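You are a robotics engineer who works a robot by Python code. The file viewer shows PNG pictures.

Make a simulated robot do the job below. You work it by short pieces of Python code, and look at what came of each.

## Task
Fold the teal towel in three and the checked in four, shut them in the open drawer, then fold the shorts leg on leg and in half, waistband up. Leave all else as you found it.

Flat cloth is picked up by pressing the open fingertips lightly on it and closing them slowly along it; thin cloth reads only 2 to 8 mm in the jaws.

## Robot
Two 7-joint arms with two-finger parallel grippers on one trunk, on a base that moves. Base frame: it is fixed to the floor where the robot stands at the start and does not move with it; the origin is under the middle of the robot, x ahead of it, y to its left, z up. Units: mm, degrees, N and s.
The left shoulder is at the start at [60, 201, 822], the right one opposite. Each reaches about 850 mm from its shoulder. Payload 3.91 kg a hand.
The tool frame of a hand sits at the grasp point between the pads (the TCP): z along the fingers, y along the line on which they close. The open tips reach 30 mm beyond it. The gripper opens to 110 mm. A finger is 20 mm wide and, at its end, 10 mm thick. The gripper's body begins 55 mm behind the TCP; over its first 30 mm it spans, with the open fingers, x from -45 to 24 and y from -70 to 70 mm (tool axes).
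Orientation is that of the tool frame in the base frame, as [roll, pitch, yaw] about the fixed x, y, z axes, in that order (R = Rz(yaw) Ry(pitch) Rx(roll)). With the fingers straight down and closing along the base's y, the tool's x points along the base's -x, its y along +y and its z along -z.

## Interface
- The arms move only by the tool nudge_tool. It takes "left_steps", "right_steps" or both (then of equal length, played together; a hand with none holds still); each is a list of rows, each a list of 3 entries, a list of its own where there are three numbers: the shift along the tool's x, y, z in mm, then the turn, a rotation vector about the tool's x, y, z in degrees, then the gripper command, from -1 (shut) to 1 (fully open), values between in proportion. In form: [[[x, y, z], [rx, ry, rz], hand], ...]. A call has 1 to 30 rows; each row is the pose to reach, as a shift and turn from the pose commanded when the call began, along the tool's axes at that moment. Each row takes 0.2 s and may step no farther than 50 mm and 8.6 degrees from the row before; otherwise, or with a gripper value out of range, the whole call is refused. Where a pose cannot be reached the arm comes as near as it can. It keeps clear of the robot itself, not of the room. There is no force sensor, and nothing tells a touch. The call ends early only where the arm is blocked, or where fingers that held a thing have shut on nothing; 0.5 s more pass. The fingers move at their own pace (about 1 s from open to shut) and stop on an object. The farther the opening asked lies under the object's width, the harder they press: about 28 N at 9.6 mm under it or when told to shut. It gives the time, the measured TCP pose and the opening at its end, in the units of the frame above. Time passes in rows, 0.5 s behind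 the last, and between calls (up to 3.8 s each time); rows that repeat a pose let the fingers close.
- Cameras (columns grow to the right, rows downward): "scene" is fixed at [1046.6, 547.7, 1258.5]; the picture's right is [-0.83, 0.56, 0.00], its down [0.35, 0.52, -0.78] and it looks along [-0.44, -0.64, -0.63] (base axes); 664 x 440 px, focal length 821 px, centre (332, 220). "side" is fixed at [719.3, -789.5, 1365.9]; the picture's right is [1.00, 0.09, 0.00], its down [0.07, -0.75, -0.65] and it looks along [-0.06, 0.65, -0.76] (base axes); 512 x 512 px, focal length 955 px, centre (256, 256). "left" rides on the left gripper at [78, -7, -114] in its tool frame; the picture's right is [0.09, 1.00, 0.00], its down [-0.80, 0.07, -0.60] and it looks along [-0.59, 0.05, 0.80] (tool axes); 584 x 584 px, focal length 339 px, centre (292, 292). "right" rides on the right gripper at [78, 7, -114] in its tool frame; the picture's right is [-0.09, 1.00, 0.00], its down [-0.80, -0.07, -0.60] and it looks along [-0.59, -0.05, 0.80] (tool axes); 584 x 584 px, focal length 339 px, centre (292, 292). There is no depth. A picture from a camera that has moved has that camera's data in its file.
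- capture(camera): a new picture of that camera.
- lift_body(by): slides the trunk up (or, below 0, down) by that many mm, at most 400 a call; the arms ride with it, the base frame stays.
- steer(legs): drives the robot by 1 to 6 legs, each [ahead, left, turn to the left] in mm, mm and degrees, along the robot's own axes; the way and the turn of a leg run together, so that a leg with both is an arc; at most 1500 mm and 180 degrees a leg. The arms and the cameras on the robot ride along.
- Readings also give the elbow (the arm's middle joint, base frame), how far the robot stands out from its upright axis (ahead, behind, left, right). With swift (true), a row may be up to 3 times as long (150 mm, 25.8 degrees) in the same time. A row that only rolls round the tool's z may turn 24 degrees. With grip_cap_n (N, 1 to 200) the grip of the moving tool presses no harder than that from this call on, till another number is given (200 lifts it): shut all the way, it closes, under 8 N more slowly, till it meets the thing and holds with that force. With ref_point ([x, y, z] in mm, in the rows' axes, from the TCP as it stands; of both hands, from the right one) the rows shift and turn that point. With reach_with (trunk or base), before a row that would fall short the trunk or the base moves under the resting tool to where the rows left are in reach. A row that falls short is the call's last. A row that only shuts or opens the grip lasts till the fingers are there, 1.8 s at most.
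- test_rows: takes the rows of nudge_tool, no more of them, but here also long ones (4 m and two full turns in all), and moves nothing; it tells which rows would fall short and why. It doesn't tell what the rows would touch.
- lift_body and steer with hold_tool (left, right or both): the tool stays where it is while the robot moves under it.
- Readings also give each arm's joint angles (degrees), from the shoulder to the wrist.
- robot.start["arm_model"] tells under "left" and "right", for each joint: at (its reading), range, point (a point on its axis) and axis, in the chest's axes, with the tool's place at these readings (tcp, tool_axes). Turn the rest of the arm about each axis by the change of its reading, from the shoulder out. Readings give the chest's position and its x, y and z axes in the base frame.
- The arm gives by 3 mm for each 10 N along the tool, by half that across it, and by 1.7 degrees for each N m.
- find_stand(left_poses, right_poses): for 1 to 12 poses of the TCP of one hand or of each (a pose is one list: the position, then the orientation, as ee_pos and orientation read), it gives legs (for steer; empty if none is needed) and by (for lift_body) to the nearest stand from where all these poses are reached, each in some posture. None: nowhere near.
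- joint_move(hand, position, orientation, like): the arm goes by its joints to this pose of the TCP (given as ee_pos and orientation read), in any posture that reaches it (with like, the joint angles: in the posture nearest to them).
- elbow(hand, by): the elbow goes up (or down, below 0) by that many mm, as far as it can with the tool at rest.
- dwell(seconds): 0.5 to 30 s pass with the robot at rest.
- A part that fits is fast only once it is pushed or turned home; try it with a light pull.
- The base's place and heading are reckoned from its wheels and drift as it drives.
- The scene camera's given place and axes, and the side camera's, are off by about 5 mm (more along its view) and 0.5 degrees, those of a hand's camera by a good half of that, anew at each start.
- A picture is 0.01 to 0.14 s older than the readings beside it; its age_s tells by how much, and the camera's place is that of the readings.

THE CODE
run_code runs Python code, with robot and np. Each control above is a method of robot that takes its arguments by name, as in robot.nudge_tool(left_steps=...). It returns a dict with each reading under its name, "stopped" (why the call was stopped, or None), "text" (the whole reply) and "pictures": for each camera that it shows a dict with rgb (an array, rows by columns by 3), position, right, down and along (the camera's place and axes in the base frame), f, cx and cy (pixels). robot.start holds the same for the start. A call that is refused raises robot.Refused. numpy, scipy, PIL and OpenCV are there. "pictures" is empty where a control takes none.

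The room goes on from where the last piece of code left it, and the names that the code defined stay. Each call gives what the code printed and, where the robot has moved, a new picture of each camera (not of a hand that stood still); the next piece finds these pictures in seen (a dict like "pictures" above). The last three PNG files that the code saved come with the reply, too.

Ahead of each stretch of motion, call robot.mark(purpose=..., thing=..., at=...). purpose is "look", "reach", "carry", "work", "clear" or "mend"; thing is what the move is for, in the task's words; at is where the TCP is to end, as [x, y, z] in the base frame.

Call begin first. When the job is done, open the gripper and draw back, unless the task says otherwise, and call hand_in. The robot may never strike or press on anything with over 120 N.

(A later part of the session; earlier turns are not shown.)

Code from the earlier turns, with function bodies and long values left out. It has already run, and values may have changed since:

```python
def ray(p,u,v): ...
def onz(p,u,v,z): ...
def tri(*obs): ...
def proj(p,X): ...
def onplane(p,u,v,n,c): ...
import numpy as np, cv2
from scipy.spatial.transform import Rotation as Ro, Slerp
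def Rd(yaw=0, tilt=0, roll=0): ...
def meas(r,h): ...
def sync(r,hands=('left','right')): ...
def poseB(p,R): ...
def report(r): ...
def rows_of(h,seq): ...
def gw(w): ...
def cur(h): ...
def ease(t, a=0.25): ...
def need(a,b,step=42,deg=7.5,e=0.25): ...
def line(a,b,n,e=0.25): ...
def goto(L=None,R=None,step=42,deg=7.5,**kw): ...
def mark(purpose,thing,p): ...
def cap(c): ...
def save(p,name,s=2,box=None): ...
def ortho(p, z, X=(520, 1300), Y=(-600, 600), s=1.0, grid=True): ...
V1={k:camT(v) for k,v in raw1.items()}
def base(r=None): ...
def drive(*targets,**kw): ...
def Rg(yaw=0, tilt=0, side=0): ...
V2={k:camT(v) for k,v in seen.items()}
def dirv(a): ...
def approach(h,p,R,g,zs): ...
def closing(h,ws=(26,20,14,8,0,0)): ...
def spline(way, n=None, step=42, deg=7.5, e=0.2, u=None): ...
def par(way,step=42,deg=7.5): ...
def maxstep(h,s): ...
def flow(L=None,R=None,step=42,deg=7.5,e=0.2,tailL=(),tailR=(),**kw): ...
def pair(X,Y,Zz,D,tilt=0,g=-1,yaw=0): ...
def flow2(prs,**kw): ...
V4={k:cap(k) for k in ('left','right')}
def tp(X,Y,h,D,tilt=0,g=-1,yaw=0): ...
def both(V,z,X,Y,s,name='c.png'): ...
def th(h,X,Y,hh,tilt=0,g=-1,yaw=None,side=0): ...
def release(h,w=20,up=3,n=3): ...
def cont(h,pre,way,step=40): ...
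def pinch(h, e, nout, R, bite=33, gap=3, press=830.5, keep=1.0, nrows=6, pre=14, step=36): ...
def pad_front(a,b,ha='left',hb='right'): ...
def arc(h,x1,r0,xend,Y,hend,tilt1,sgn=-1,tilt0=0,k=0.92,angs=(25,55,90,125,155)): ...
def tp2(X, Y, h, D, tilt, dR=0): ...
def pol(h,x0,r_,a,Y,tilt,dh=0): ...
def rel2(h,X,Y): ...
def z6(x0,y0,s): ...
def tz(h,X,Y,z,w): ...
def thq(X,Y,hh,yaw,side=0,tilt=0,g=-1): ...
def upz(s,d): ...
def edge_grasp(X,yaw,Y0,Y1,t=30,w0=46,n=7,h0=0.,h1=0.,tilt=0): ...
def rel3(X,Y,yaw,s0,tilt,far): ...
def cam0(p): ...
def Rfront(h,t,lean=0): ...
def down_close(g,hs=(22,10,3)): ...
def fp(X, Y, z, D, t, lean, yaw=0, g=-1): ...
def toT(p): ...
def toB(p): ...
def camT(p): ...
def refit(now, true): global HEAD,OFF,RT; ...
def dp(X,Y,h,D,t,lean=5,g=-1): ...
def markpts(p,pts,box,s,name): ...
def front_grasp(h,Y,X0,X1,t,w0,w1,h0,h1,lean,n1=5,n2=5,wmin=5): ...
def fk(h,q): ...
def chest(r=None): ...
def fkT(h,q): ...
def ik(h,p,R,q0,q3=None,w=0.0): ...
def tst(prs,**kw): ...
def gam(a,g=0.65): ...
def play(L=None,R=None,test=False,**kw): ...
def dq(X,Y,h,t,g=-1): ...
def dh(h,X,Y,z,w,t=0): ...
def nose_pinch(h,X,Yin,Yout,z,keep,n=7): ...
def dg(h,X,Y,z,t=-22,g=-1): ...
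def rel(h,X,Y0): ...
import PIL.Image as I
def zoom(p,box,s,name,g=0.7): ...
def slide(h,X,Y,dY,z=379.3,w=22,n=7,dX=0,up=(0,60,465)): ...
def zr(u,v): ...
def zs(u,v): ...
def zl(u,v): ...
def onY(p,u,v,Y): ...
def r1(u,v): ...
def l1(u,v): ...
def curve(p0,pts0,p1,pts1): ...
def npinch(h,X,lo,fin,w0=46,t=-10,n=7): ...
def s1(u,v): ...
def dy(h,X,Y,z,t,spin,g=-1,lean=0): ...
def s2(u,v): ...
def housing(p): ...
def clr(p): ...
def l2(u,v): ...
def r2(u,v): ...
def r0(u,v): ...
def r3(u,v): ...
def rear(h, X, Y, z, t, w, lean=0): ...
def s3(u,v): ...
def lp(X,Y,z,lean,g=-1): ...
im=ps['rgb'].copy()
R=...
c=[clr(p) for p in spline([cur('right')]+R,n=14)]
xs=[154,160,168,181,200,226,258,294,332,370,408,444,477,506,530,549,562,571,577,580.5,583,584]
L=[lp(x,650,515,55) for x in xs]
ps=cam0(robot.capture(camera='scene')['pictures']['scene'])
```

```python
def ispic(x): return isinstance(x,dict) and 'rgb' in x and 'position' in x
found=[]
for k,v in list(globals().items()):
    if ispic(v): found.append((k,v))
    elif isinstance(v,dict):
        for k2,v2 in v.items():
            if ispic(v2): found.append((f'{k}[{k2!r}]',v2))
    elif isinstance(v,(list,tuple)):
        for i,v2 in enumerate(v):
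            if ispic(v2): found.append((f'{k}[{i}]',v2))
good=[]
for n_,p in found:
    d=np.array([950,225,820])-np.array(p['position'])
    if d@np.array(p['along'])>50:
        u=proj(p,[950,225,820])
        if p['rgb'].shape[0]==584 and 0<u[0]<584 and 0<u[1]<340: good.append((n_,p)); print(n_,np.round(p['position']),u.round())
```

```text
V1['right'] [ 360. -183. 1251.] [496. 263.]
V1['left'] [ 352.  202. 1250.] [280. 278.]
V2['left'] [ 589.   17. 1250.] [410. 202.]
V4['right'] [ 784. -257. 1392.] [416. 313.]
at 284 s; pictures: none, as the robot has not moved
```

```python
print([k for k,_ in found])
for nm,p in (('a.png',V2['left']),('b.png',V1['left']),('c.png',V4['right'])):
    u=proj(p,[950,225,820]); b=(int(max(0,u[0]-110)),int(max(0,u[1]-95)),int(min(584,u[0]+110)),int(u[1]+95))
    zoom(p,b,5,nm,0.9)
```

```text
["seen['scene']", "seen['right']", "seen['left']", "seen['side']", 'p', "P0['scene']", "P0['right']", "P0['left']", "P0['side']", 'sc', 'sd', 'L0', 'R0', "D1['scene']", "D1['right']", "D1['left']", "D1['side']", "V1['scene']", "V1['right']", "V1['left']", "V1['side']", "raw1['scene']", "raw1['right']", "raw1['left']", "raw1['side']", "V2['scene']", "V2['right']", "V2['left']", "V2['side']", "V3['scene']", "V3['right']", "V3['left']", "V3['side']", "V4['left']", "V4['right']", "V5['scene']", "V5['right']", "V5['left']", "V5['side']", "V6['left']", "V6['right']", "V7['left']", "V7['right']", "V8['left']", "V8['right']", "V9['scene']", "V9['right']", "V9['left']", "V9['side']", "V10['left']", "V10['right']", "V11['left']", "V11['right']", "C1['left']", "C1['right']", "C2['left']", "C2['right']", "C3['left']", "C3['right']", "C4['left']", "C4['right']", "C5['left']", "C5['right']", "C6['scene']", "C6['right']", "C6['left']", "C6['side']", "C7['left']",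 "C7['right']", "C8['left']", "C8['right']", "C9['left']", "C9['right']", "C10['left']", "C10['right']", "C11['left']", "C11['right']", "C12['left']", "C12['right']", "C13['left']", "C13['right']", "C14['left']", "C14['right']", "C15['left']", "C15['right']", "C16['left']", "C16['right']", "C17['left']", "C17['right']", "C18['left']", "C18['right']", "C19['left']", "C19['right']", 'SC', 'SD', 'P0L', "C20['left']", "C20['right']", "C21['left']", "C21['right']", "rawD['scene']", "rawD['right']", "rawD['left']", "rawD['side']", "E1['scene']", "E1['right']", "E1['left']", "E1['side']", "E2['right']", "E2['left']", "E3['left']", "E3['right']", "E4['left']", "E4['right']", "rawT['scene']", "rawT['right']", "rawT['left']", "rawT['side']", "F1['right']", "F1['left']", "F2['left']", "F2['right']", "F3['left']", "F3['right']", "F4['left']", "F4['right']", "F['left']", "F['right']", "F5['left']", "F5['right']", "rawD2['scene']", "rawD2['right']", "rawD2['left']", "rawD2['side']", "G1['right']", "G1['left']", "G2['right']", "G2['left']", "G3['left']", "G3['right']", "G4['left']", "G4['right']", 'SCn', 'SDn', "G5['left']", "G5['right']", "G6['left']", "G6['right']", "G7['left']", "G7['right']", 'ps', 'pd', "V['left']", "V['right']", 'Rr', 'Ll', "V0['left']", "V0['right']"]
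at 284 s; pictures: a.png, b.png, c.png
```

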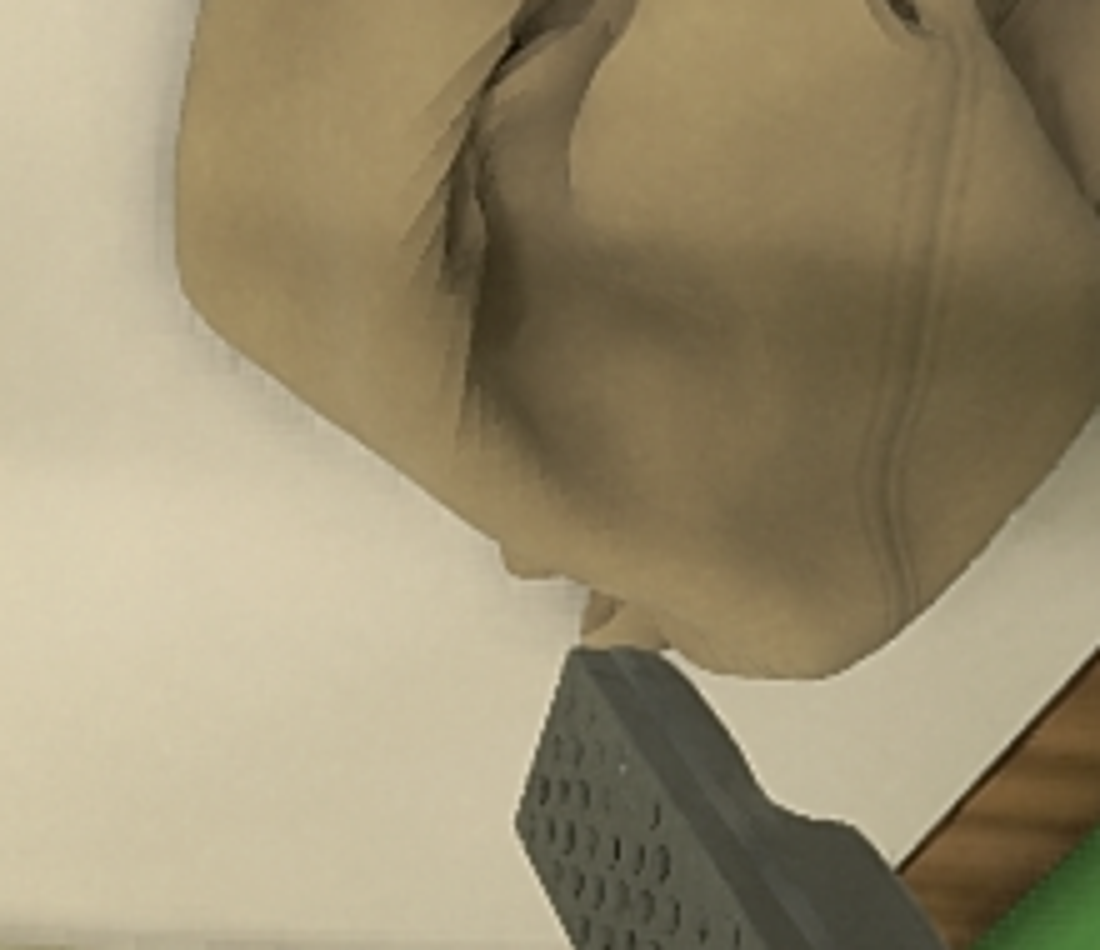

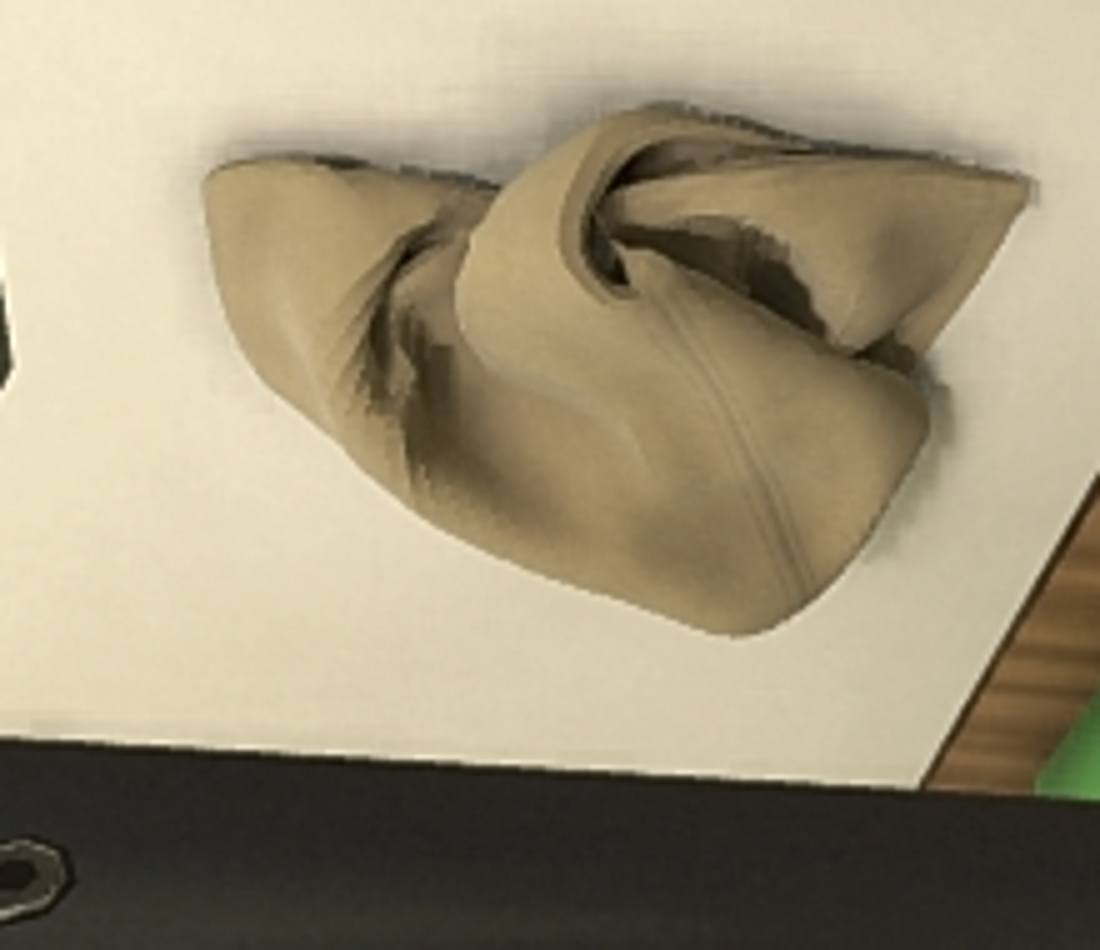

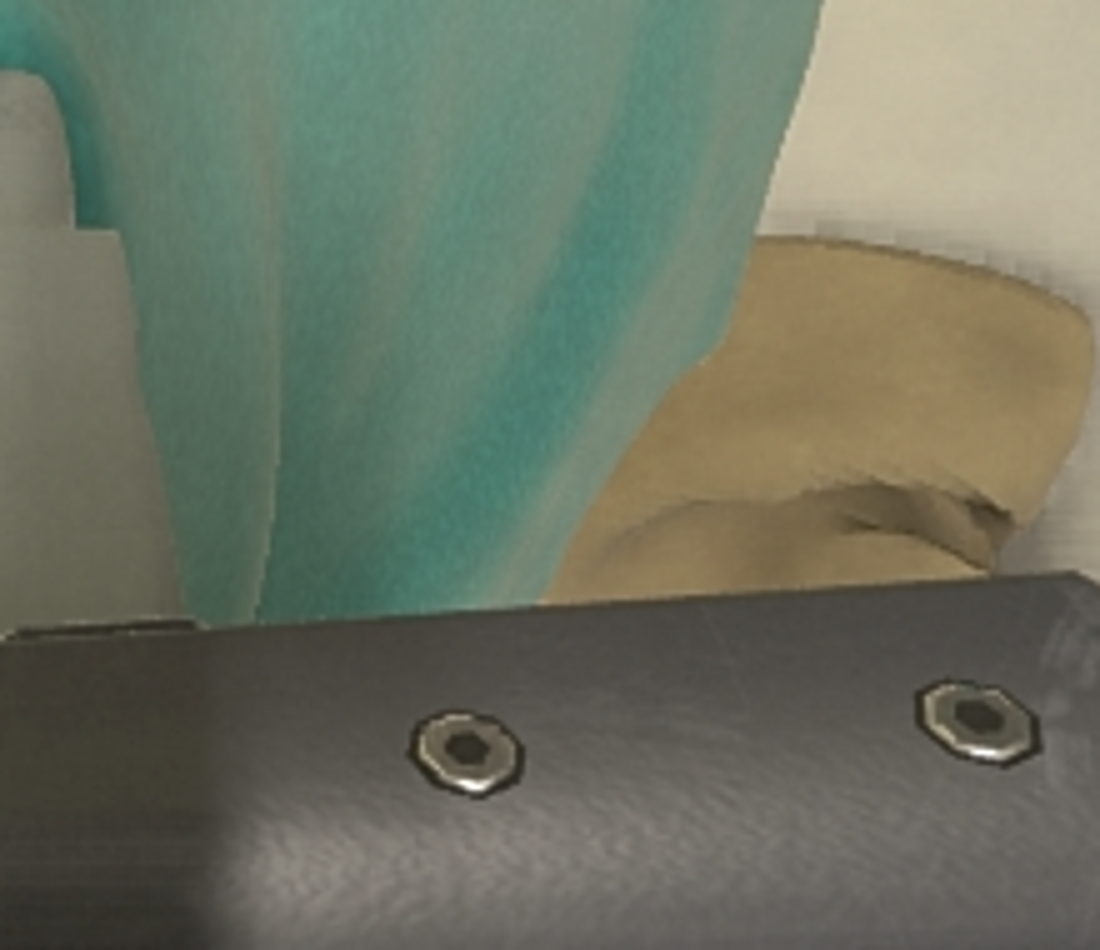

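```python
def rot180(p,box,s,name,g=0.9):
    im=(255*(p['rgb'][box[1]:box[3],box[0]:box[2]]/255.)**g).astype(np.uint8)
    I.fromarray(im[::-1,::-1]).resize((int(im.shape[1]*s),int(im.shape[0]*s)),I.BICUBIC).save(name)
a=ortho(V2['left'],820,(720,1180),(20,460),1.5); b=ortho(V1['left'],820,(720,1180),(20,460),1.5)
save(np.concatenate([a,b],1),'c.png',1)
rot180(V2['left'],(290,20,584,280),4,'a.png')
lst=[]
for n_,p in found:
    if p['rgb'].shape[0]!=584: continue
    hsv=cv2.cvtColor(p['rgb'],cv2.COLOR_RGB2HSV)
    d=np.array([900,225,820])-np.array(p['position'])
    if d@np.array(p['along'])>50:
        u=proj(p,[900,225,820])
        if -60<u[0]<640 and -60<u[1]<380: lst.append(n_); print(n_,np.round(p['position']),u.round())
```

```text
V1['right'] [ 360. -183. 1251.] [507. 248.]
V1['left'] [ 352.  202. 1250.] [282. 264.]
V2['left'] [ 589.   17. 1250.] [423. 176.]
V4['right'] [ 784. -257. 1392.] [440. 321.]
rawD['right'] [ 660. -312. 1221.] [195. 365.]
at 284 s; pictures: c.png, a.png
```

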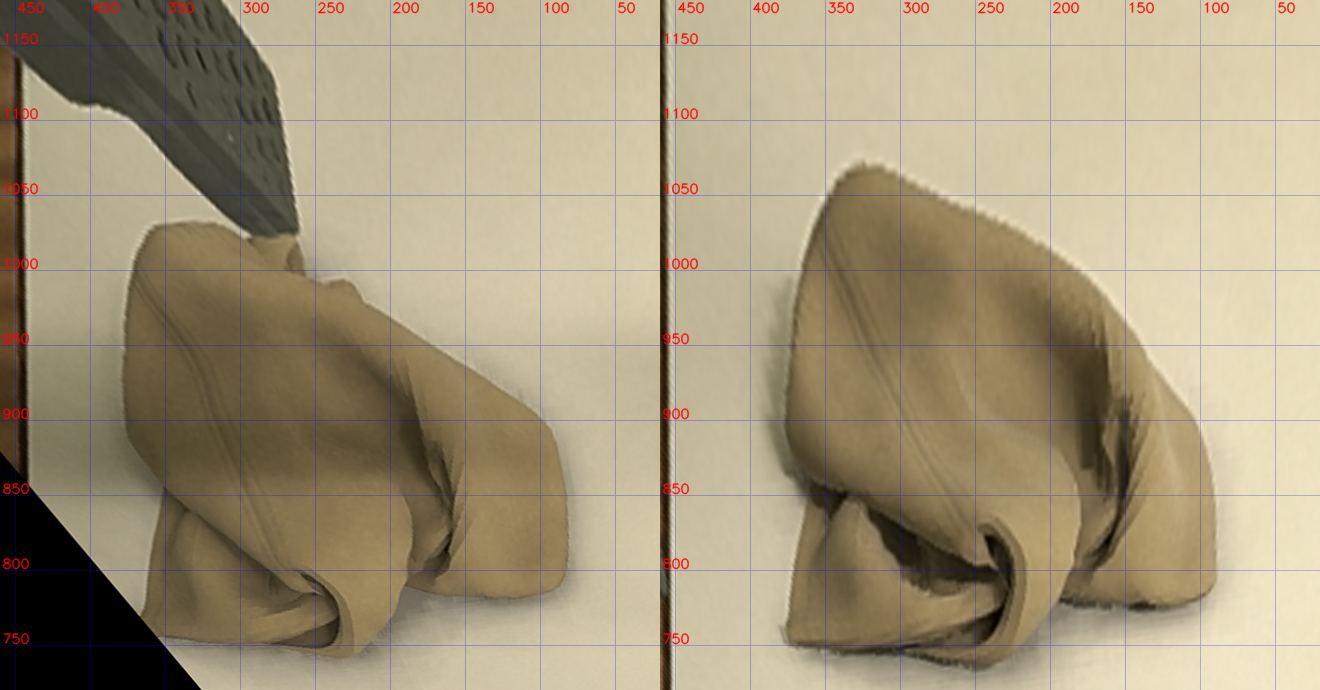

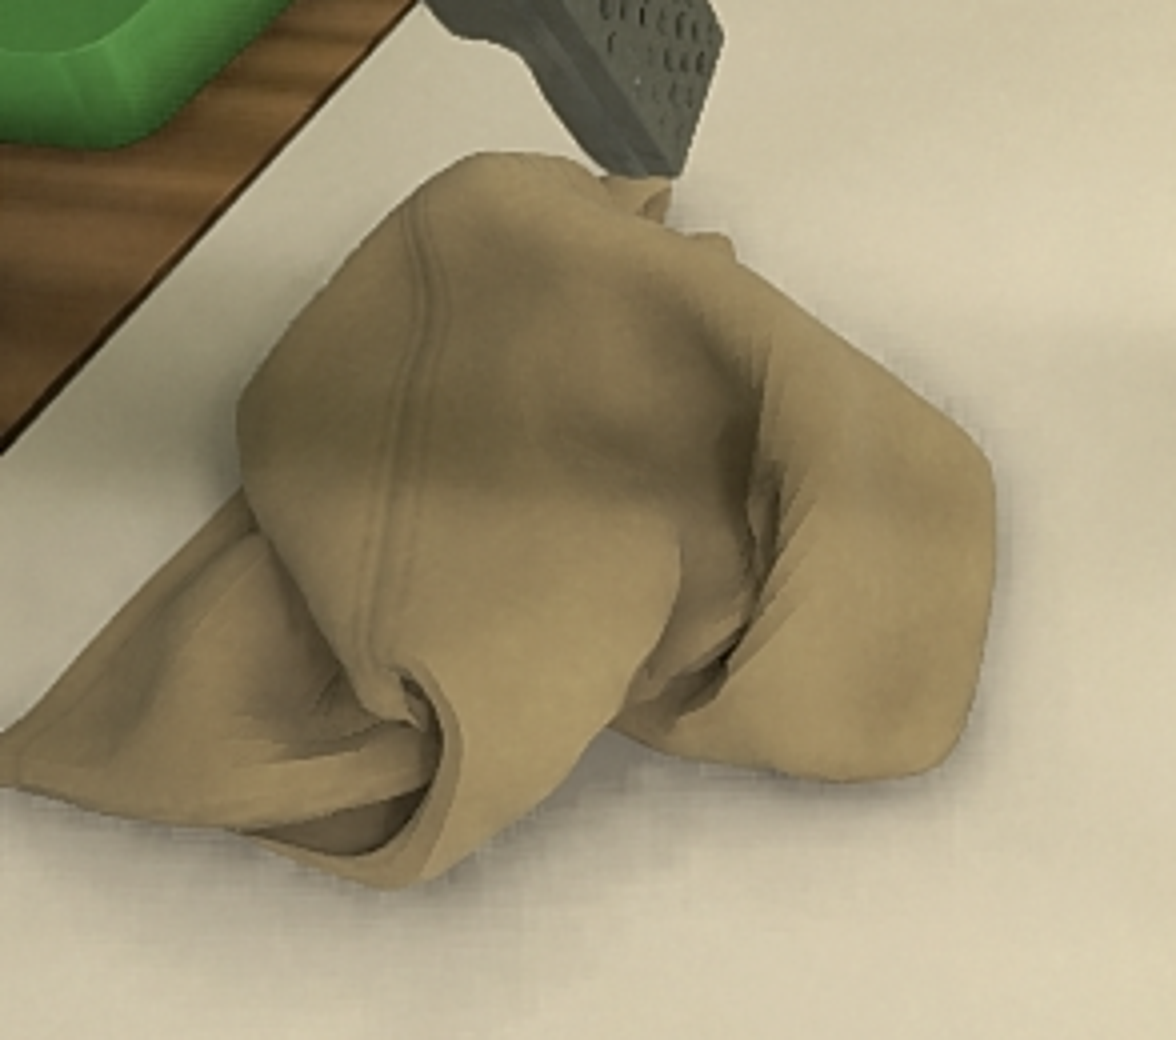

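```python
bx,by,bh=base(); print(bx,by,bh)
def rp(ahead,left,z,yaw=0,tilt=0,g=-1,b=None):
    x,y,h=b or base(); Q=Ro.from_euler('z',h,degrees=True).as_matrix(); R=Q@Rg(yaw,tilt)
    return (np.array([x,y,z])+Q@np.array([ahead,left,0])-30*R[:,2],R,g)
Lf=rp(450,170,820,-20,8,gw(40)); Rf=rp(450,-150,820,20,8,gw(40))
print(Lf[0].round(),Rf[0].round())
mid=Slerp([0,1],Ro.from_matrix([cur('left')[1],Lf[1]]))
L=[lp(545,650,518,55),(np.array([430,645,570.]),mid(0.15).as_matrix(),-1),(np.array([250,645,700.]),mid(0.55).as_matrix(),gw(20)),Lf]
sr=Slerp([0,1],Ro.from_matrix([cur('right')[1],Rf[1]])); c0=cur('right')[0]
R=[(c0+(Rf[0]-c0)*f,sr(f).as_matrix(),gw(44)) for f in (0.02,0.2,0.6)]+[Rf]
t=tst(list(zip(L,R))); print(t); assert t.startswith('every')
mark('clear','drawer',L[-1][0])
r=flow(L,R)
```

```text
195.62976383587122 184.80244319442485 82.71203671149499
[ 84. 649. 850.] [401. 608. 850.]
every row is in reach
rows 18
t 288.6 stopped: None
  left T [ 82.1 649.5 849.3] cmd-meas [ 1.5 -0.9  0.4] ang 0.2 w 41.1 q [-69.3, 40.7, -79.9, 102.0, 24.0, 60.3, -36.0] elb [ 115.  332. 1169.]
  right T [400.5 608.4 849. ] cmd-meas [ 0.4 -0.4  0.7] ang 0.2 w 41.8 q [-18.3, 18.0, -1.0, 101.7, -24.5, 60.8, 8.3] elb [ 491.  306. 1171.]
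  chest [193. 184. 857.] base [214.1, -187.1, 3.6]
at 289 s; pictures: scene, right, left, side
```

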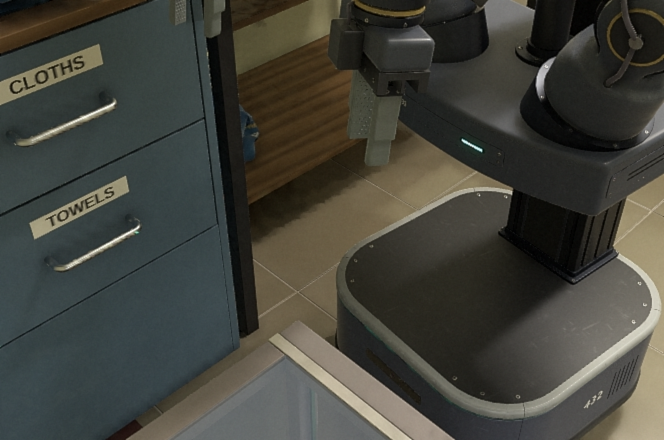

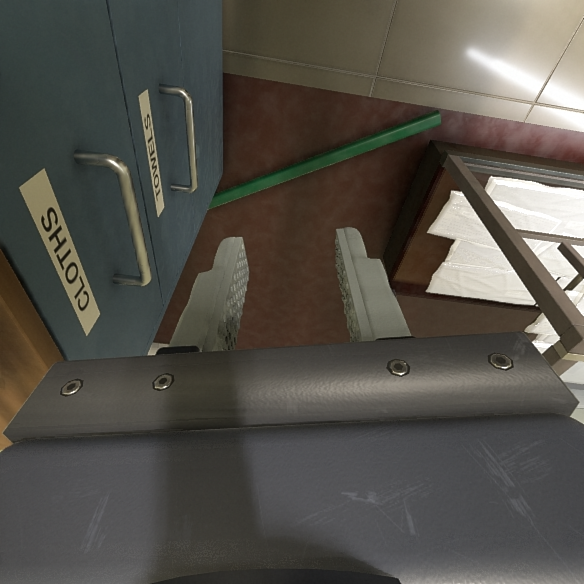

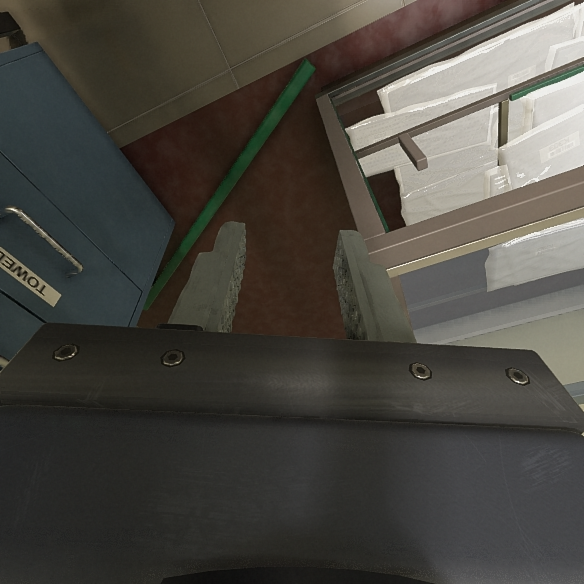

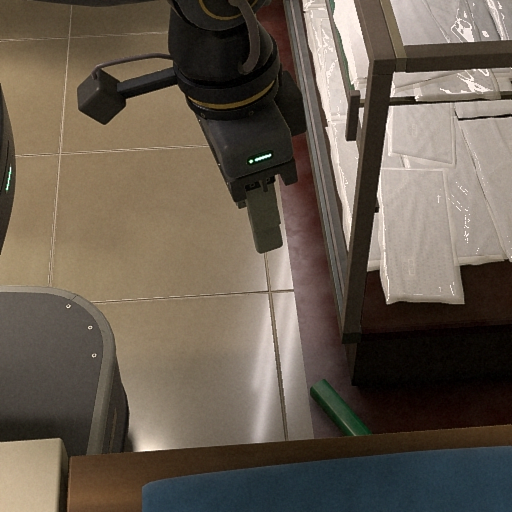

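```python
mark('reach','shorts',[665,290,1095])
r=robot.lift_body(by=245); sync(r); report(r)
r=drive((215,120,-2.5))
V={c:cap(c) for c in ['left','right']}
rot180(V['left'],(0,0,584,345),2,'a.png'); rot180(V['right'],(0,0,584,345),2,'b.png')
both(V,801,(500,1320),(-300,560),0.8)
```

```text
t 292.2 stopped: None
  left T [  82.3  649.8 1093.4] cmd-meas [0. 0. 0.] ang 0.0 w 41.1 q [-69.2, 40.8, -79.9, 102.0, 24.1, 60.4, -35.8] elb [ 116.  332. 1413.]
  right T [ 400.7  608.6 1093. ] cmd-meas [0. 0. 0.] ang 0.0 w 41.8 q [-18.4, 18.0, -1.1, 101.8, -24.5, 60.6, 8.3] elb [ 491.  306. 1415.]
  chest [ 194.  185. 1102.] base [214.1, -187.1, 3.6]
legs [[-29.8 -68.1 -85.2]]
t 296.4 stopped: None
  left T [ 678.5  221.7 1093.9] cmd-meas [0. 0. 0.] ang 0.0 w 41.1 q [-69.2, 40.8, -79.9, 101.9, 24.1, 60.4, -35.8] elb [ 360.  192. 1413.]
  right T [ 633.3  -96.1 1093.6] cmd-meas [0. 0. 0.] ang 0.0 w 41.8 q [-18.4, 18.0, -1.1, 101.8, -24.4, 60.7, 8.3] elb [ 330. -183. 1415.]
  chest [ 212.  116. 1102.] base [149.7, -213.9, -86.9]
base T [210.  116.6  -7.8] out [490.0, 290.0, 290.0, 350.0]
at 296 s; pictures: scene, right, left, side, a.png, b.png, c.png
```

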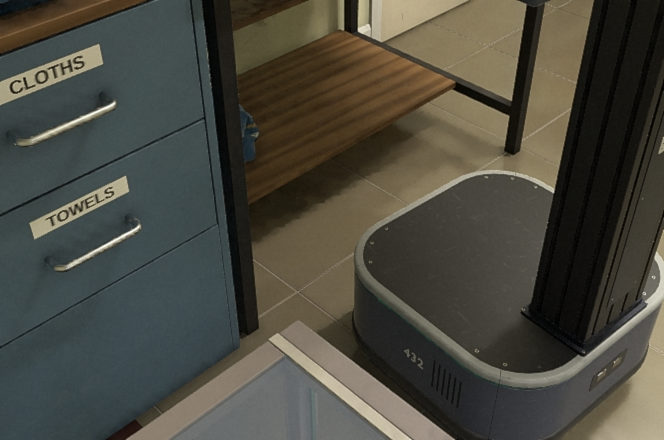

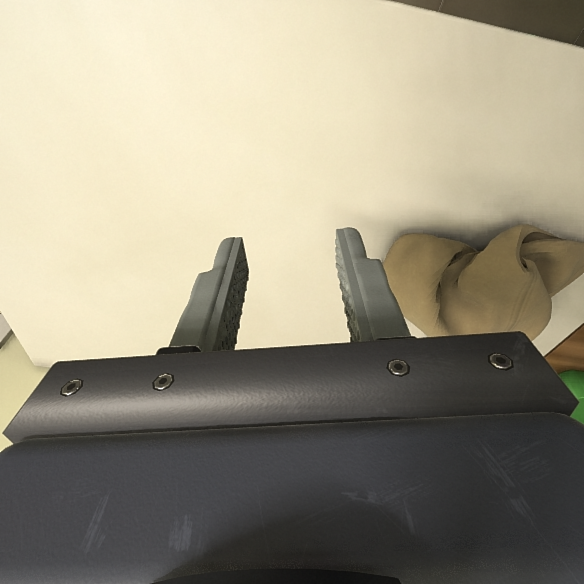

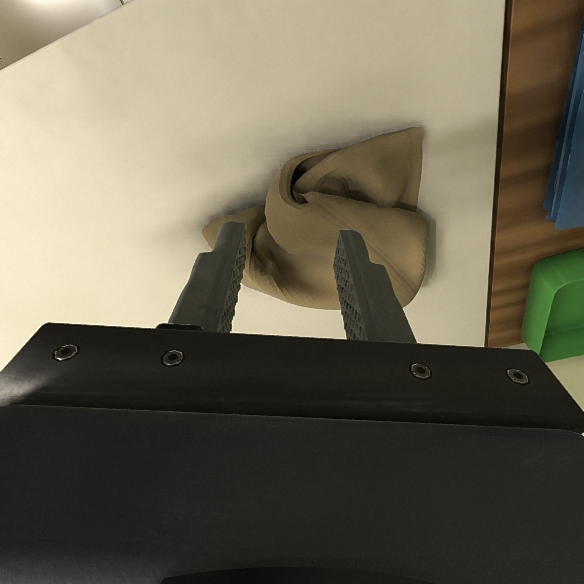

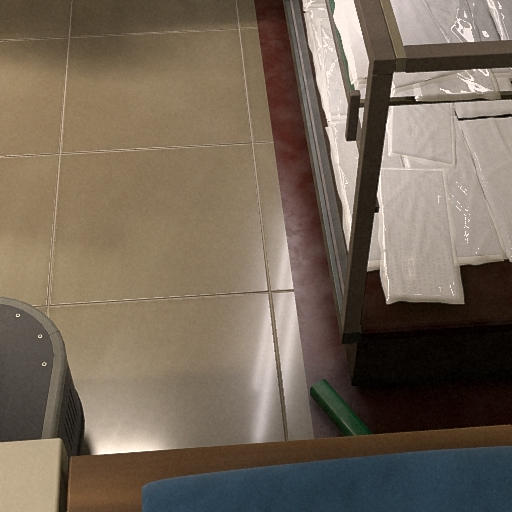

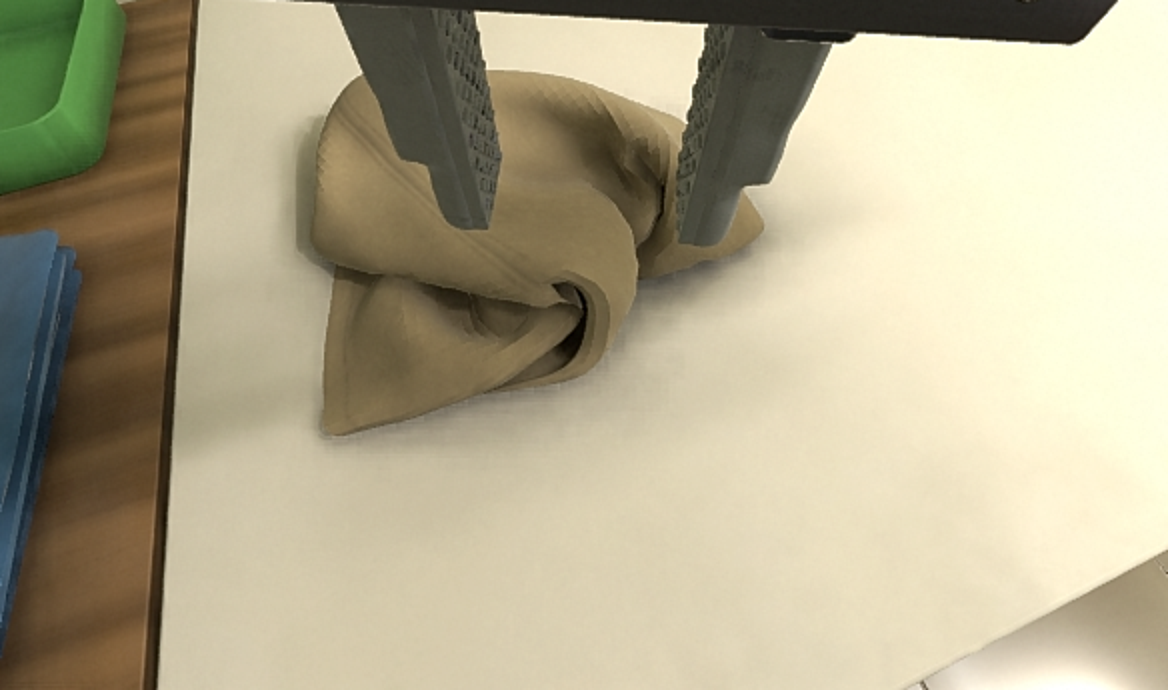

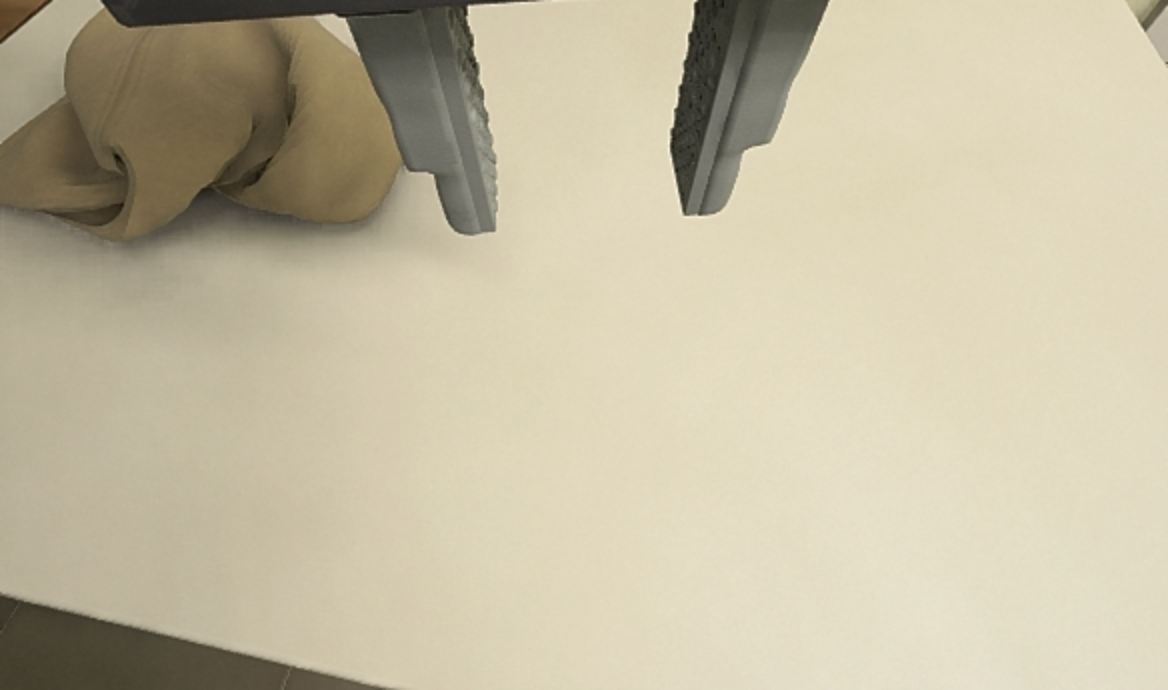

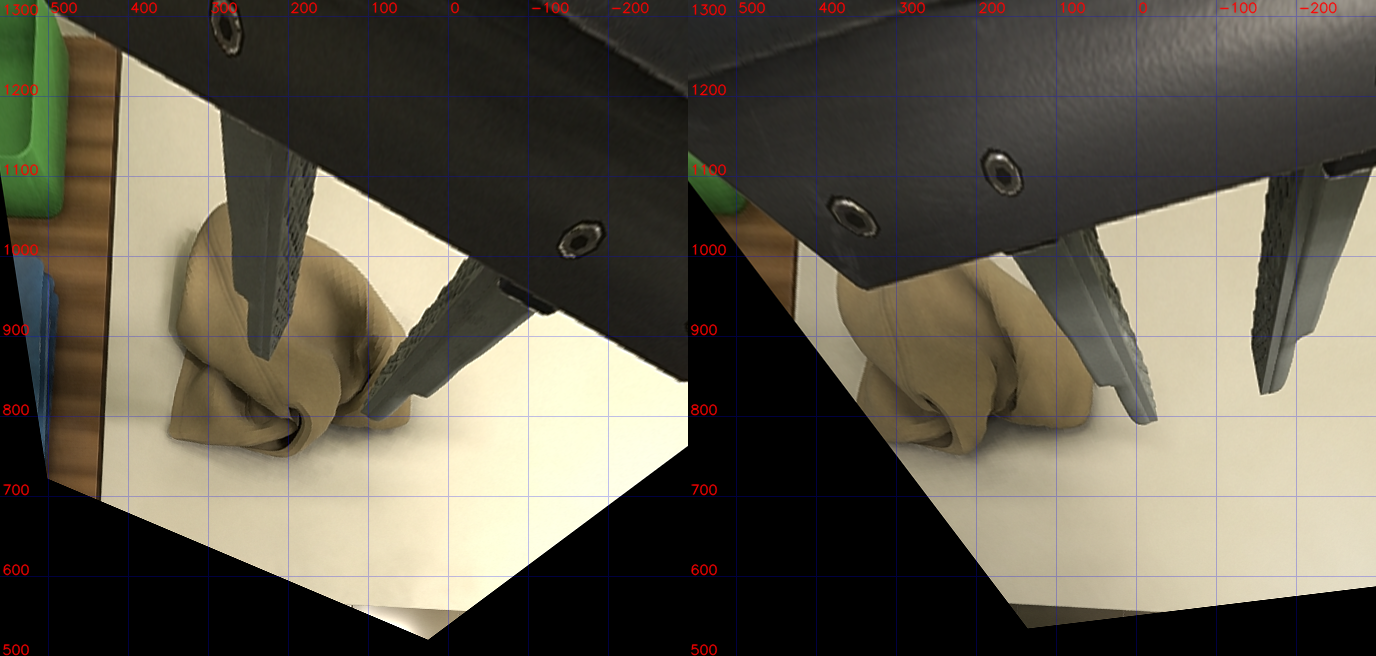

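```python
Lp,Rp=V['left'],V['right']
fe=[onz(Lp,0,70.5,801),onz(Lp,123,4,801),onz(Rp,392,1.5,801),onz(Rp,584,47.5,801)]
le=[onz(Lp,504,2,801),onz(Lp,484,343,801)]
print(np.round(fe,1),np.round(le,1))
a1=np.polyfit([p[1] for p in fe],[p[0] for p in fe],1); a2=np.polyfit([p[0] for p in le],[p[1] for p in le],1)
print(np.degrees(np.arctan(a1[0])),np.degrees(np.arctan(a2[0])))
ang=(np.arctan(a1[0])-np.arctan(a2[0]))/2
# corner
Yc=400
for _ in range(5): Xc=np.polyval(a1,Yc); Yc=np.polyval(a2,Xc)
print(Xc,Yc)
d=np.array([np.cos(-ang),np.sin(-ang)])
refit([[Xc,Yc],np.array([Xc,Yc])+500*d],[[577,452],[1077,452]])
print(base())
V={c:cap(c) for c in ['left','right']}; S1=V
rot180(V['left'],(190,110,450,320),5,'a.png',0.75); rot180(V['right'],(370,210,584,345),6,'b.png',0.75)
```

```text
[[556.8 -22.5 801. ]
 [563.9 120.1 801. ]
 [555.8 -27.4 801. ]
 [566.  159.4 801. ]] [[ 695.2  433.4  801. ]
 [1240.5  407.3  801. ]]
3.010111984650785 -2.7361423311732187
580.6956694571558 438.8332280129505
HEAD -81.99 OFF [9.8 6.9 0. ] res [array([-0., -0.]), array([ 0., -0.])]
(np.float64(222.92224743596321), np.float64(111.55078147198368), np.float64(-4.914836130593031))
at 296 s; pictures: a.png, b.png
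```

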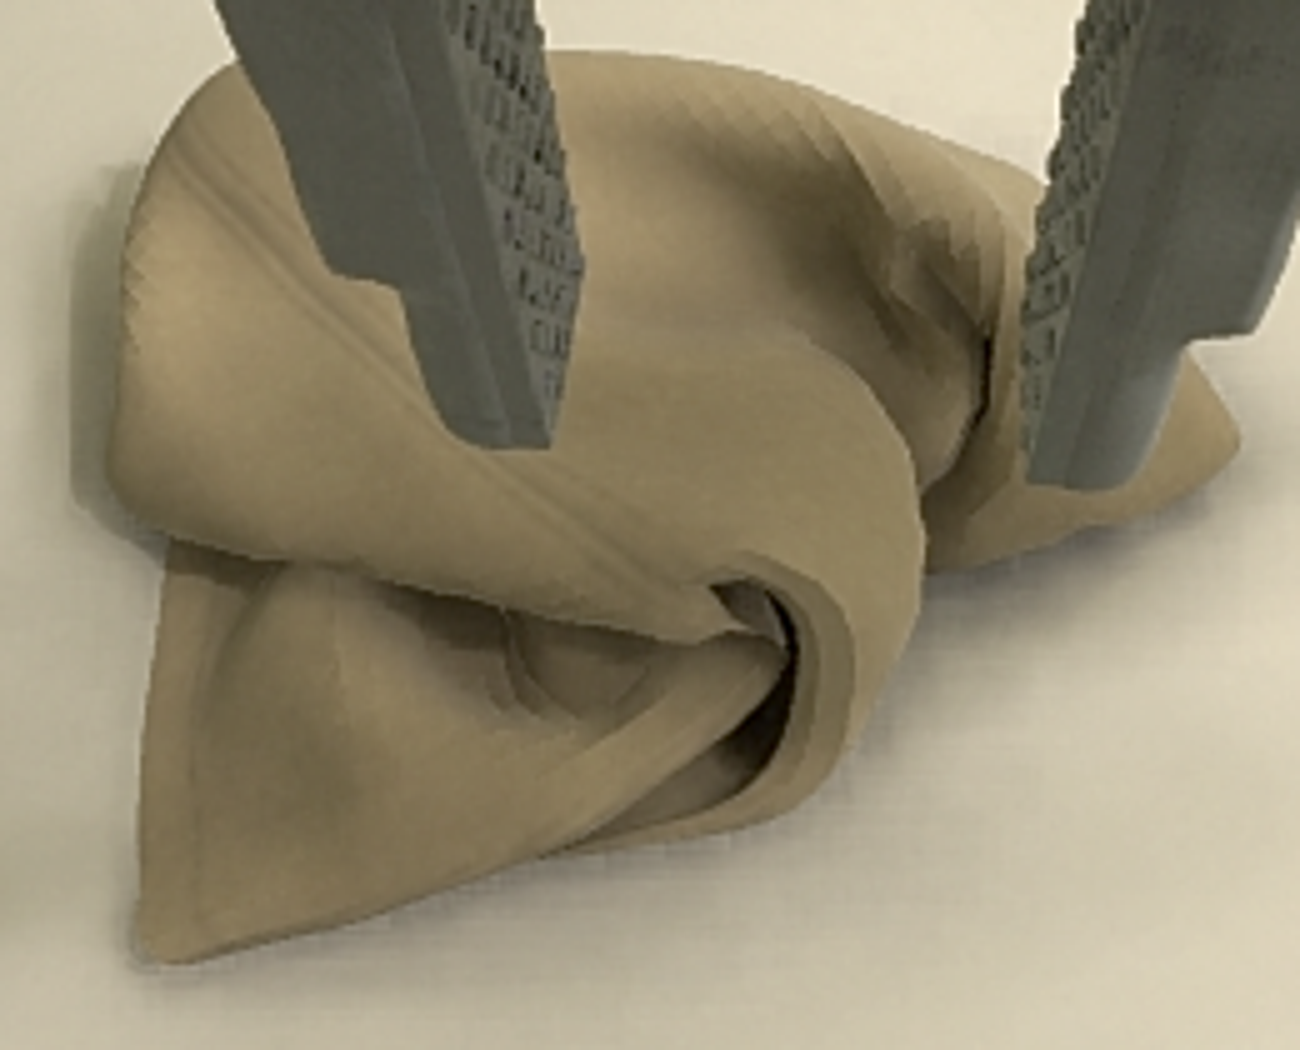

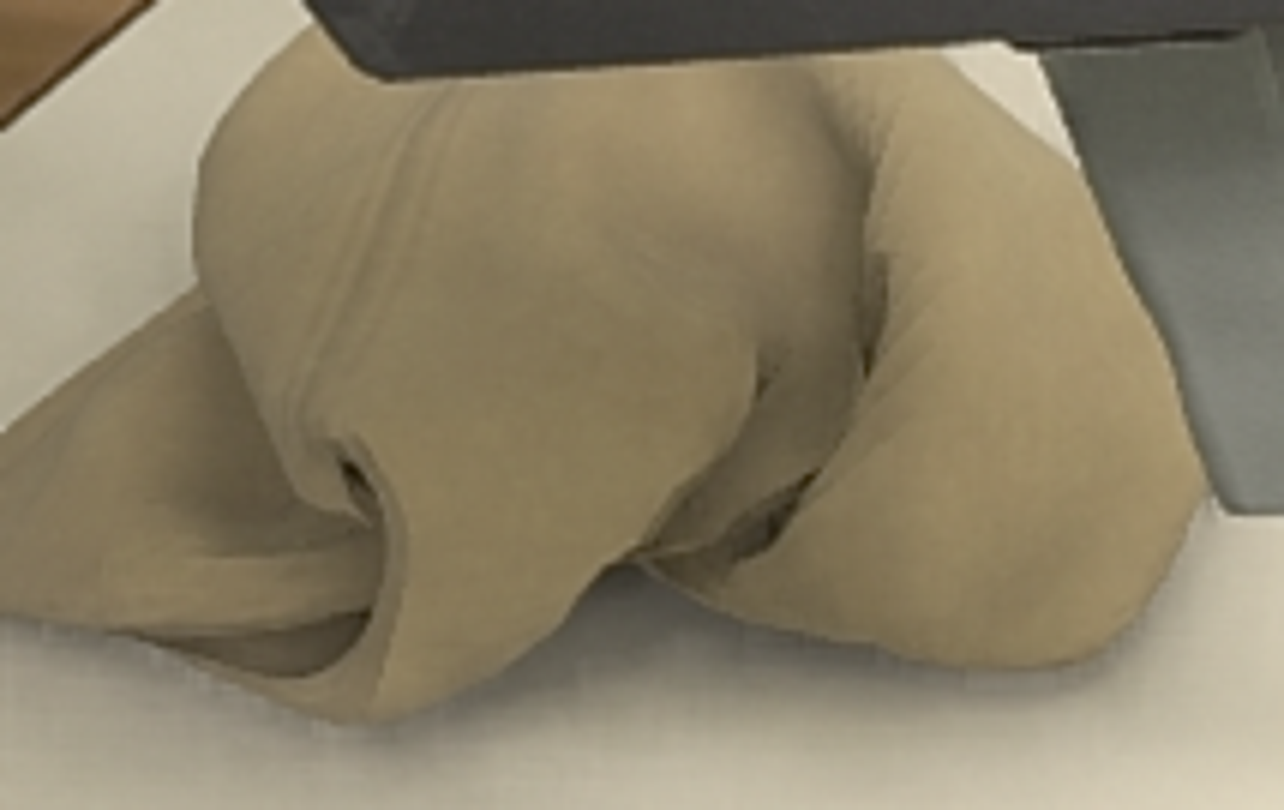

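```python
def la(u,v): return (S1['left'],450-u/5,320-v/5)
def ra(u,v): return (S1['right'],584-u/6,345-v/6)
for nm,a,b in [('seam end',(708,588),(337,458)),('rim top',(745,552),(345,436)),('lip',(732,632),(352,508)),('rim low',(800,805),(372,720)),('merge',(545,855),(130,632)),('left meet',(168,538),(208,288)),('valley',(925,572),(640,562))]:
    print(nm,tri(la(*a),ra(*b)))
print('corner',onz(*la(150,960),806))
def curve2(p0,pts0,p1,pts1): curve(p0,pts0,p1,pts1)
print('seam'); curve(S1['right'],[ra(*a)[1:] for a in [(300,470),(293,410),(330,320),(385,210),(420,130),(447,88)]],S1['left'],[la(*a)[1:] for a in [(670,595),(590,530),(500,460),(400,380),(300,285),(200,185)]])
both(V,840,(720,1120),(20,460),1.55)
```

```text
seam end (array([785.1, 231.6, 862.6]), [0.7, 0.7])
rim top (array([783.5, 222.8, 874. ]), [0.3, 0.3])
lip (array([779. , 228.9, 853.2]), [1.4, 1.4])
rim low (array([752.2, 224. , 816.1]), [1.1, 1.1])
merge (array([758.6, 280.7, 823.8]), [1.1, 1.1])
left meet (array([872.4, 353.6, 810.2]), [5.3, 5.3])
valley (array([788.8, 178.4, 833.4]), [2.4, 2.4])
corner [773.8 369.2 806. ]
seam
   [785. 240. 863.] [0.1, 0.1]
   [807. 252. 864.] [0.0, 0.0]
   [837. 267. 858.] [0.1, 0.1]
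   [875. 285. 850.] [0.0, 0.0]
   [921. 305. 842.] [1.7, 1.7]
   [949. 324. 838.] [18.7, 18.7]
at 296 s; pictures: c.png
```

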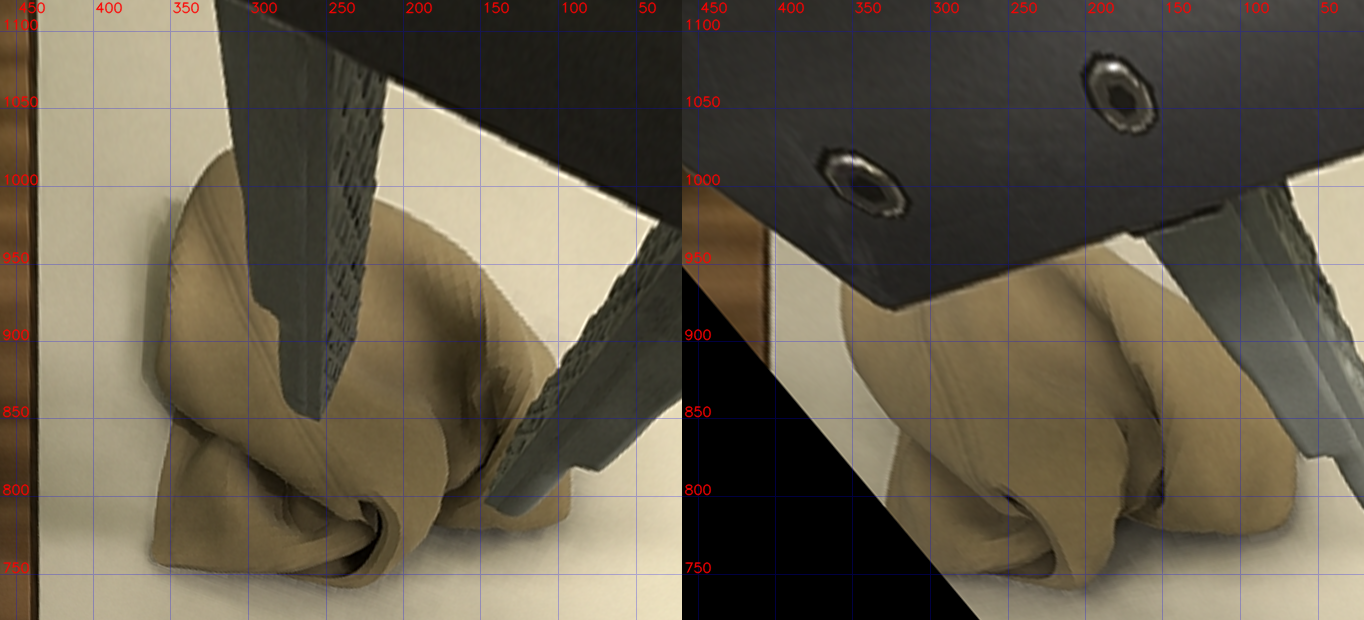

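```python
L=[th('left',782,340,135,0,gw(50),yaw=-97)]
t=flow(L,None,test=True)['text'][:200]; print(t); assert t.startswith('every')
mark('reach','shorts',L[-1][0])
r=flow(L,None)
S2=cap('left')
zoom(S2,(60,0,540,345),2.6,'a.png',0.8)
```

```text
rows 13
every row is in reach
every row is in reach
rows 13
t 300.2 stopped: None
  left T [781.8 338.9 967.1] cmd-meas [ 0.2  1.1 -0.1] ang 0.3 w 49.1 q [-22.2, 47.4, -45.3, 83.4, 14.8, 55.7, -111.0] elb [ 529.  278. 1349.]
  right T [ 656.4  -79.2 1093.7] cmd-meas [ 0.  -0.4 -0.1] ang 0.1 w 41.8 q [-18.5, 17.8, -1.1, 101.8, -24.5, 60.8, 8.3] elb [ 356. -182. 1415.]
  chest [ 225.  112. 1102.] base [149.7, -213.9, -86.9]
at 300 s; pictures: scene, left, side, a.png
```

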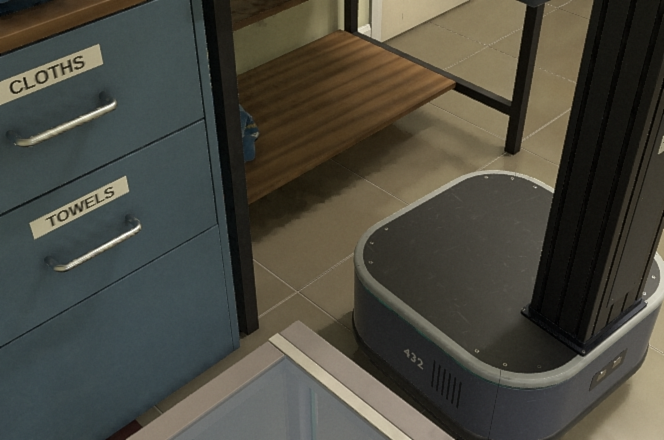

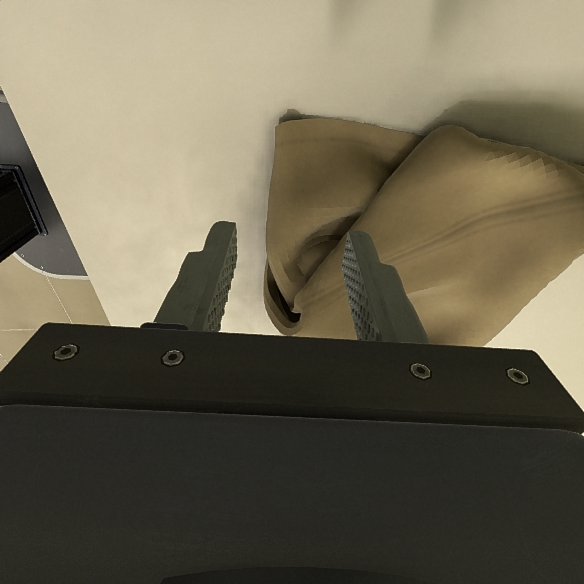

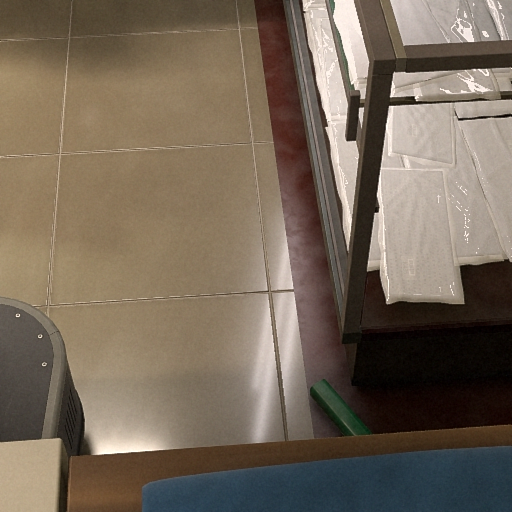

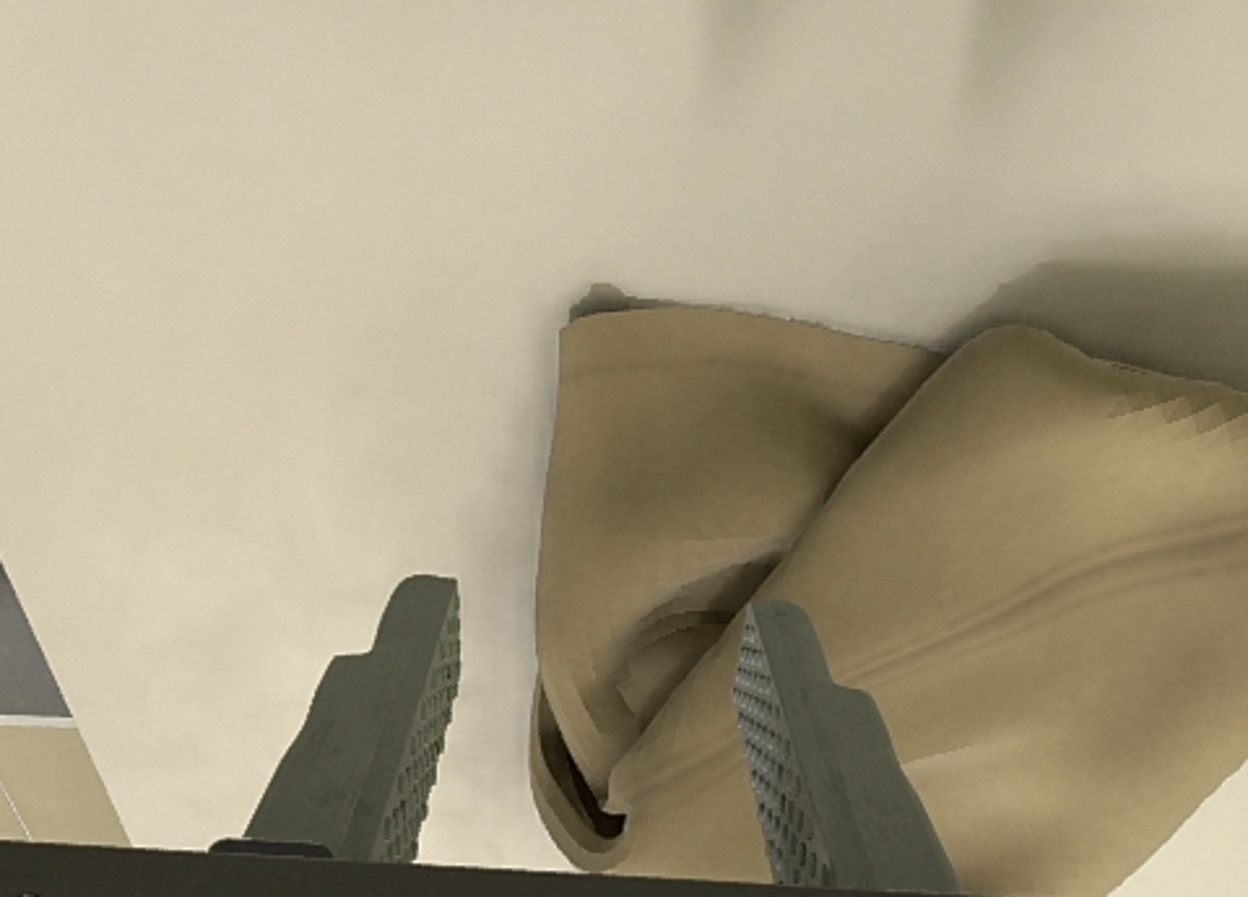

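```python
def enh(p,box,s,name,rot=False,sig=14,k=3.0):
    im=p['rgb'][box[1]:box[3],box[0]:box[2]].astype(np.float32)
    im=cv2.resize(im,None,fx=s,fy=s,interpolation=cv2.INTER_CUBIC)
    g=cv2.GaussianBlur(im.mean(2),(0,0),s*0.6); m=cv2.GaussianBlur(g,(0,0),sig*s/4)
    o=np.clip(128*(1+k*(g-m)/(m+10))+0.35*(m-110),0,255).astype(np.uint8)
    if rot: o=o[::-1,::-1]
    I.fromarray(o).save(name)
enh(S2,(245,100,460,345),4.5,'a.png')
enh(S1['left'],(190,110,450,320),5,'b.png',True)
zoom(S2,(245,200,375,345),7,'c.png',0.6)
```

```text
at 300 s; pictures: a.png, b.png, c.png
```

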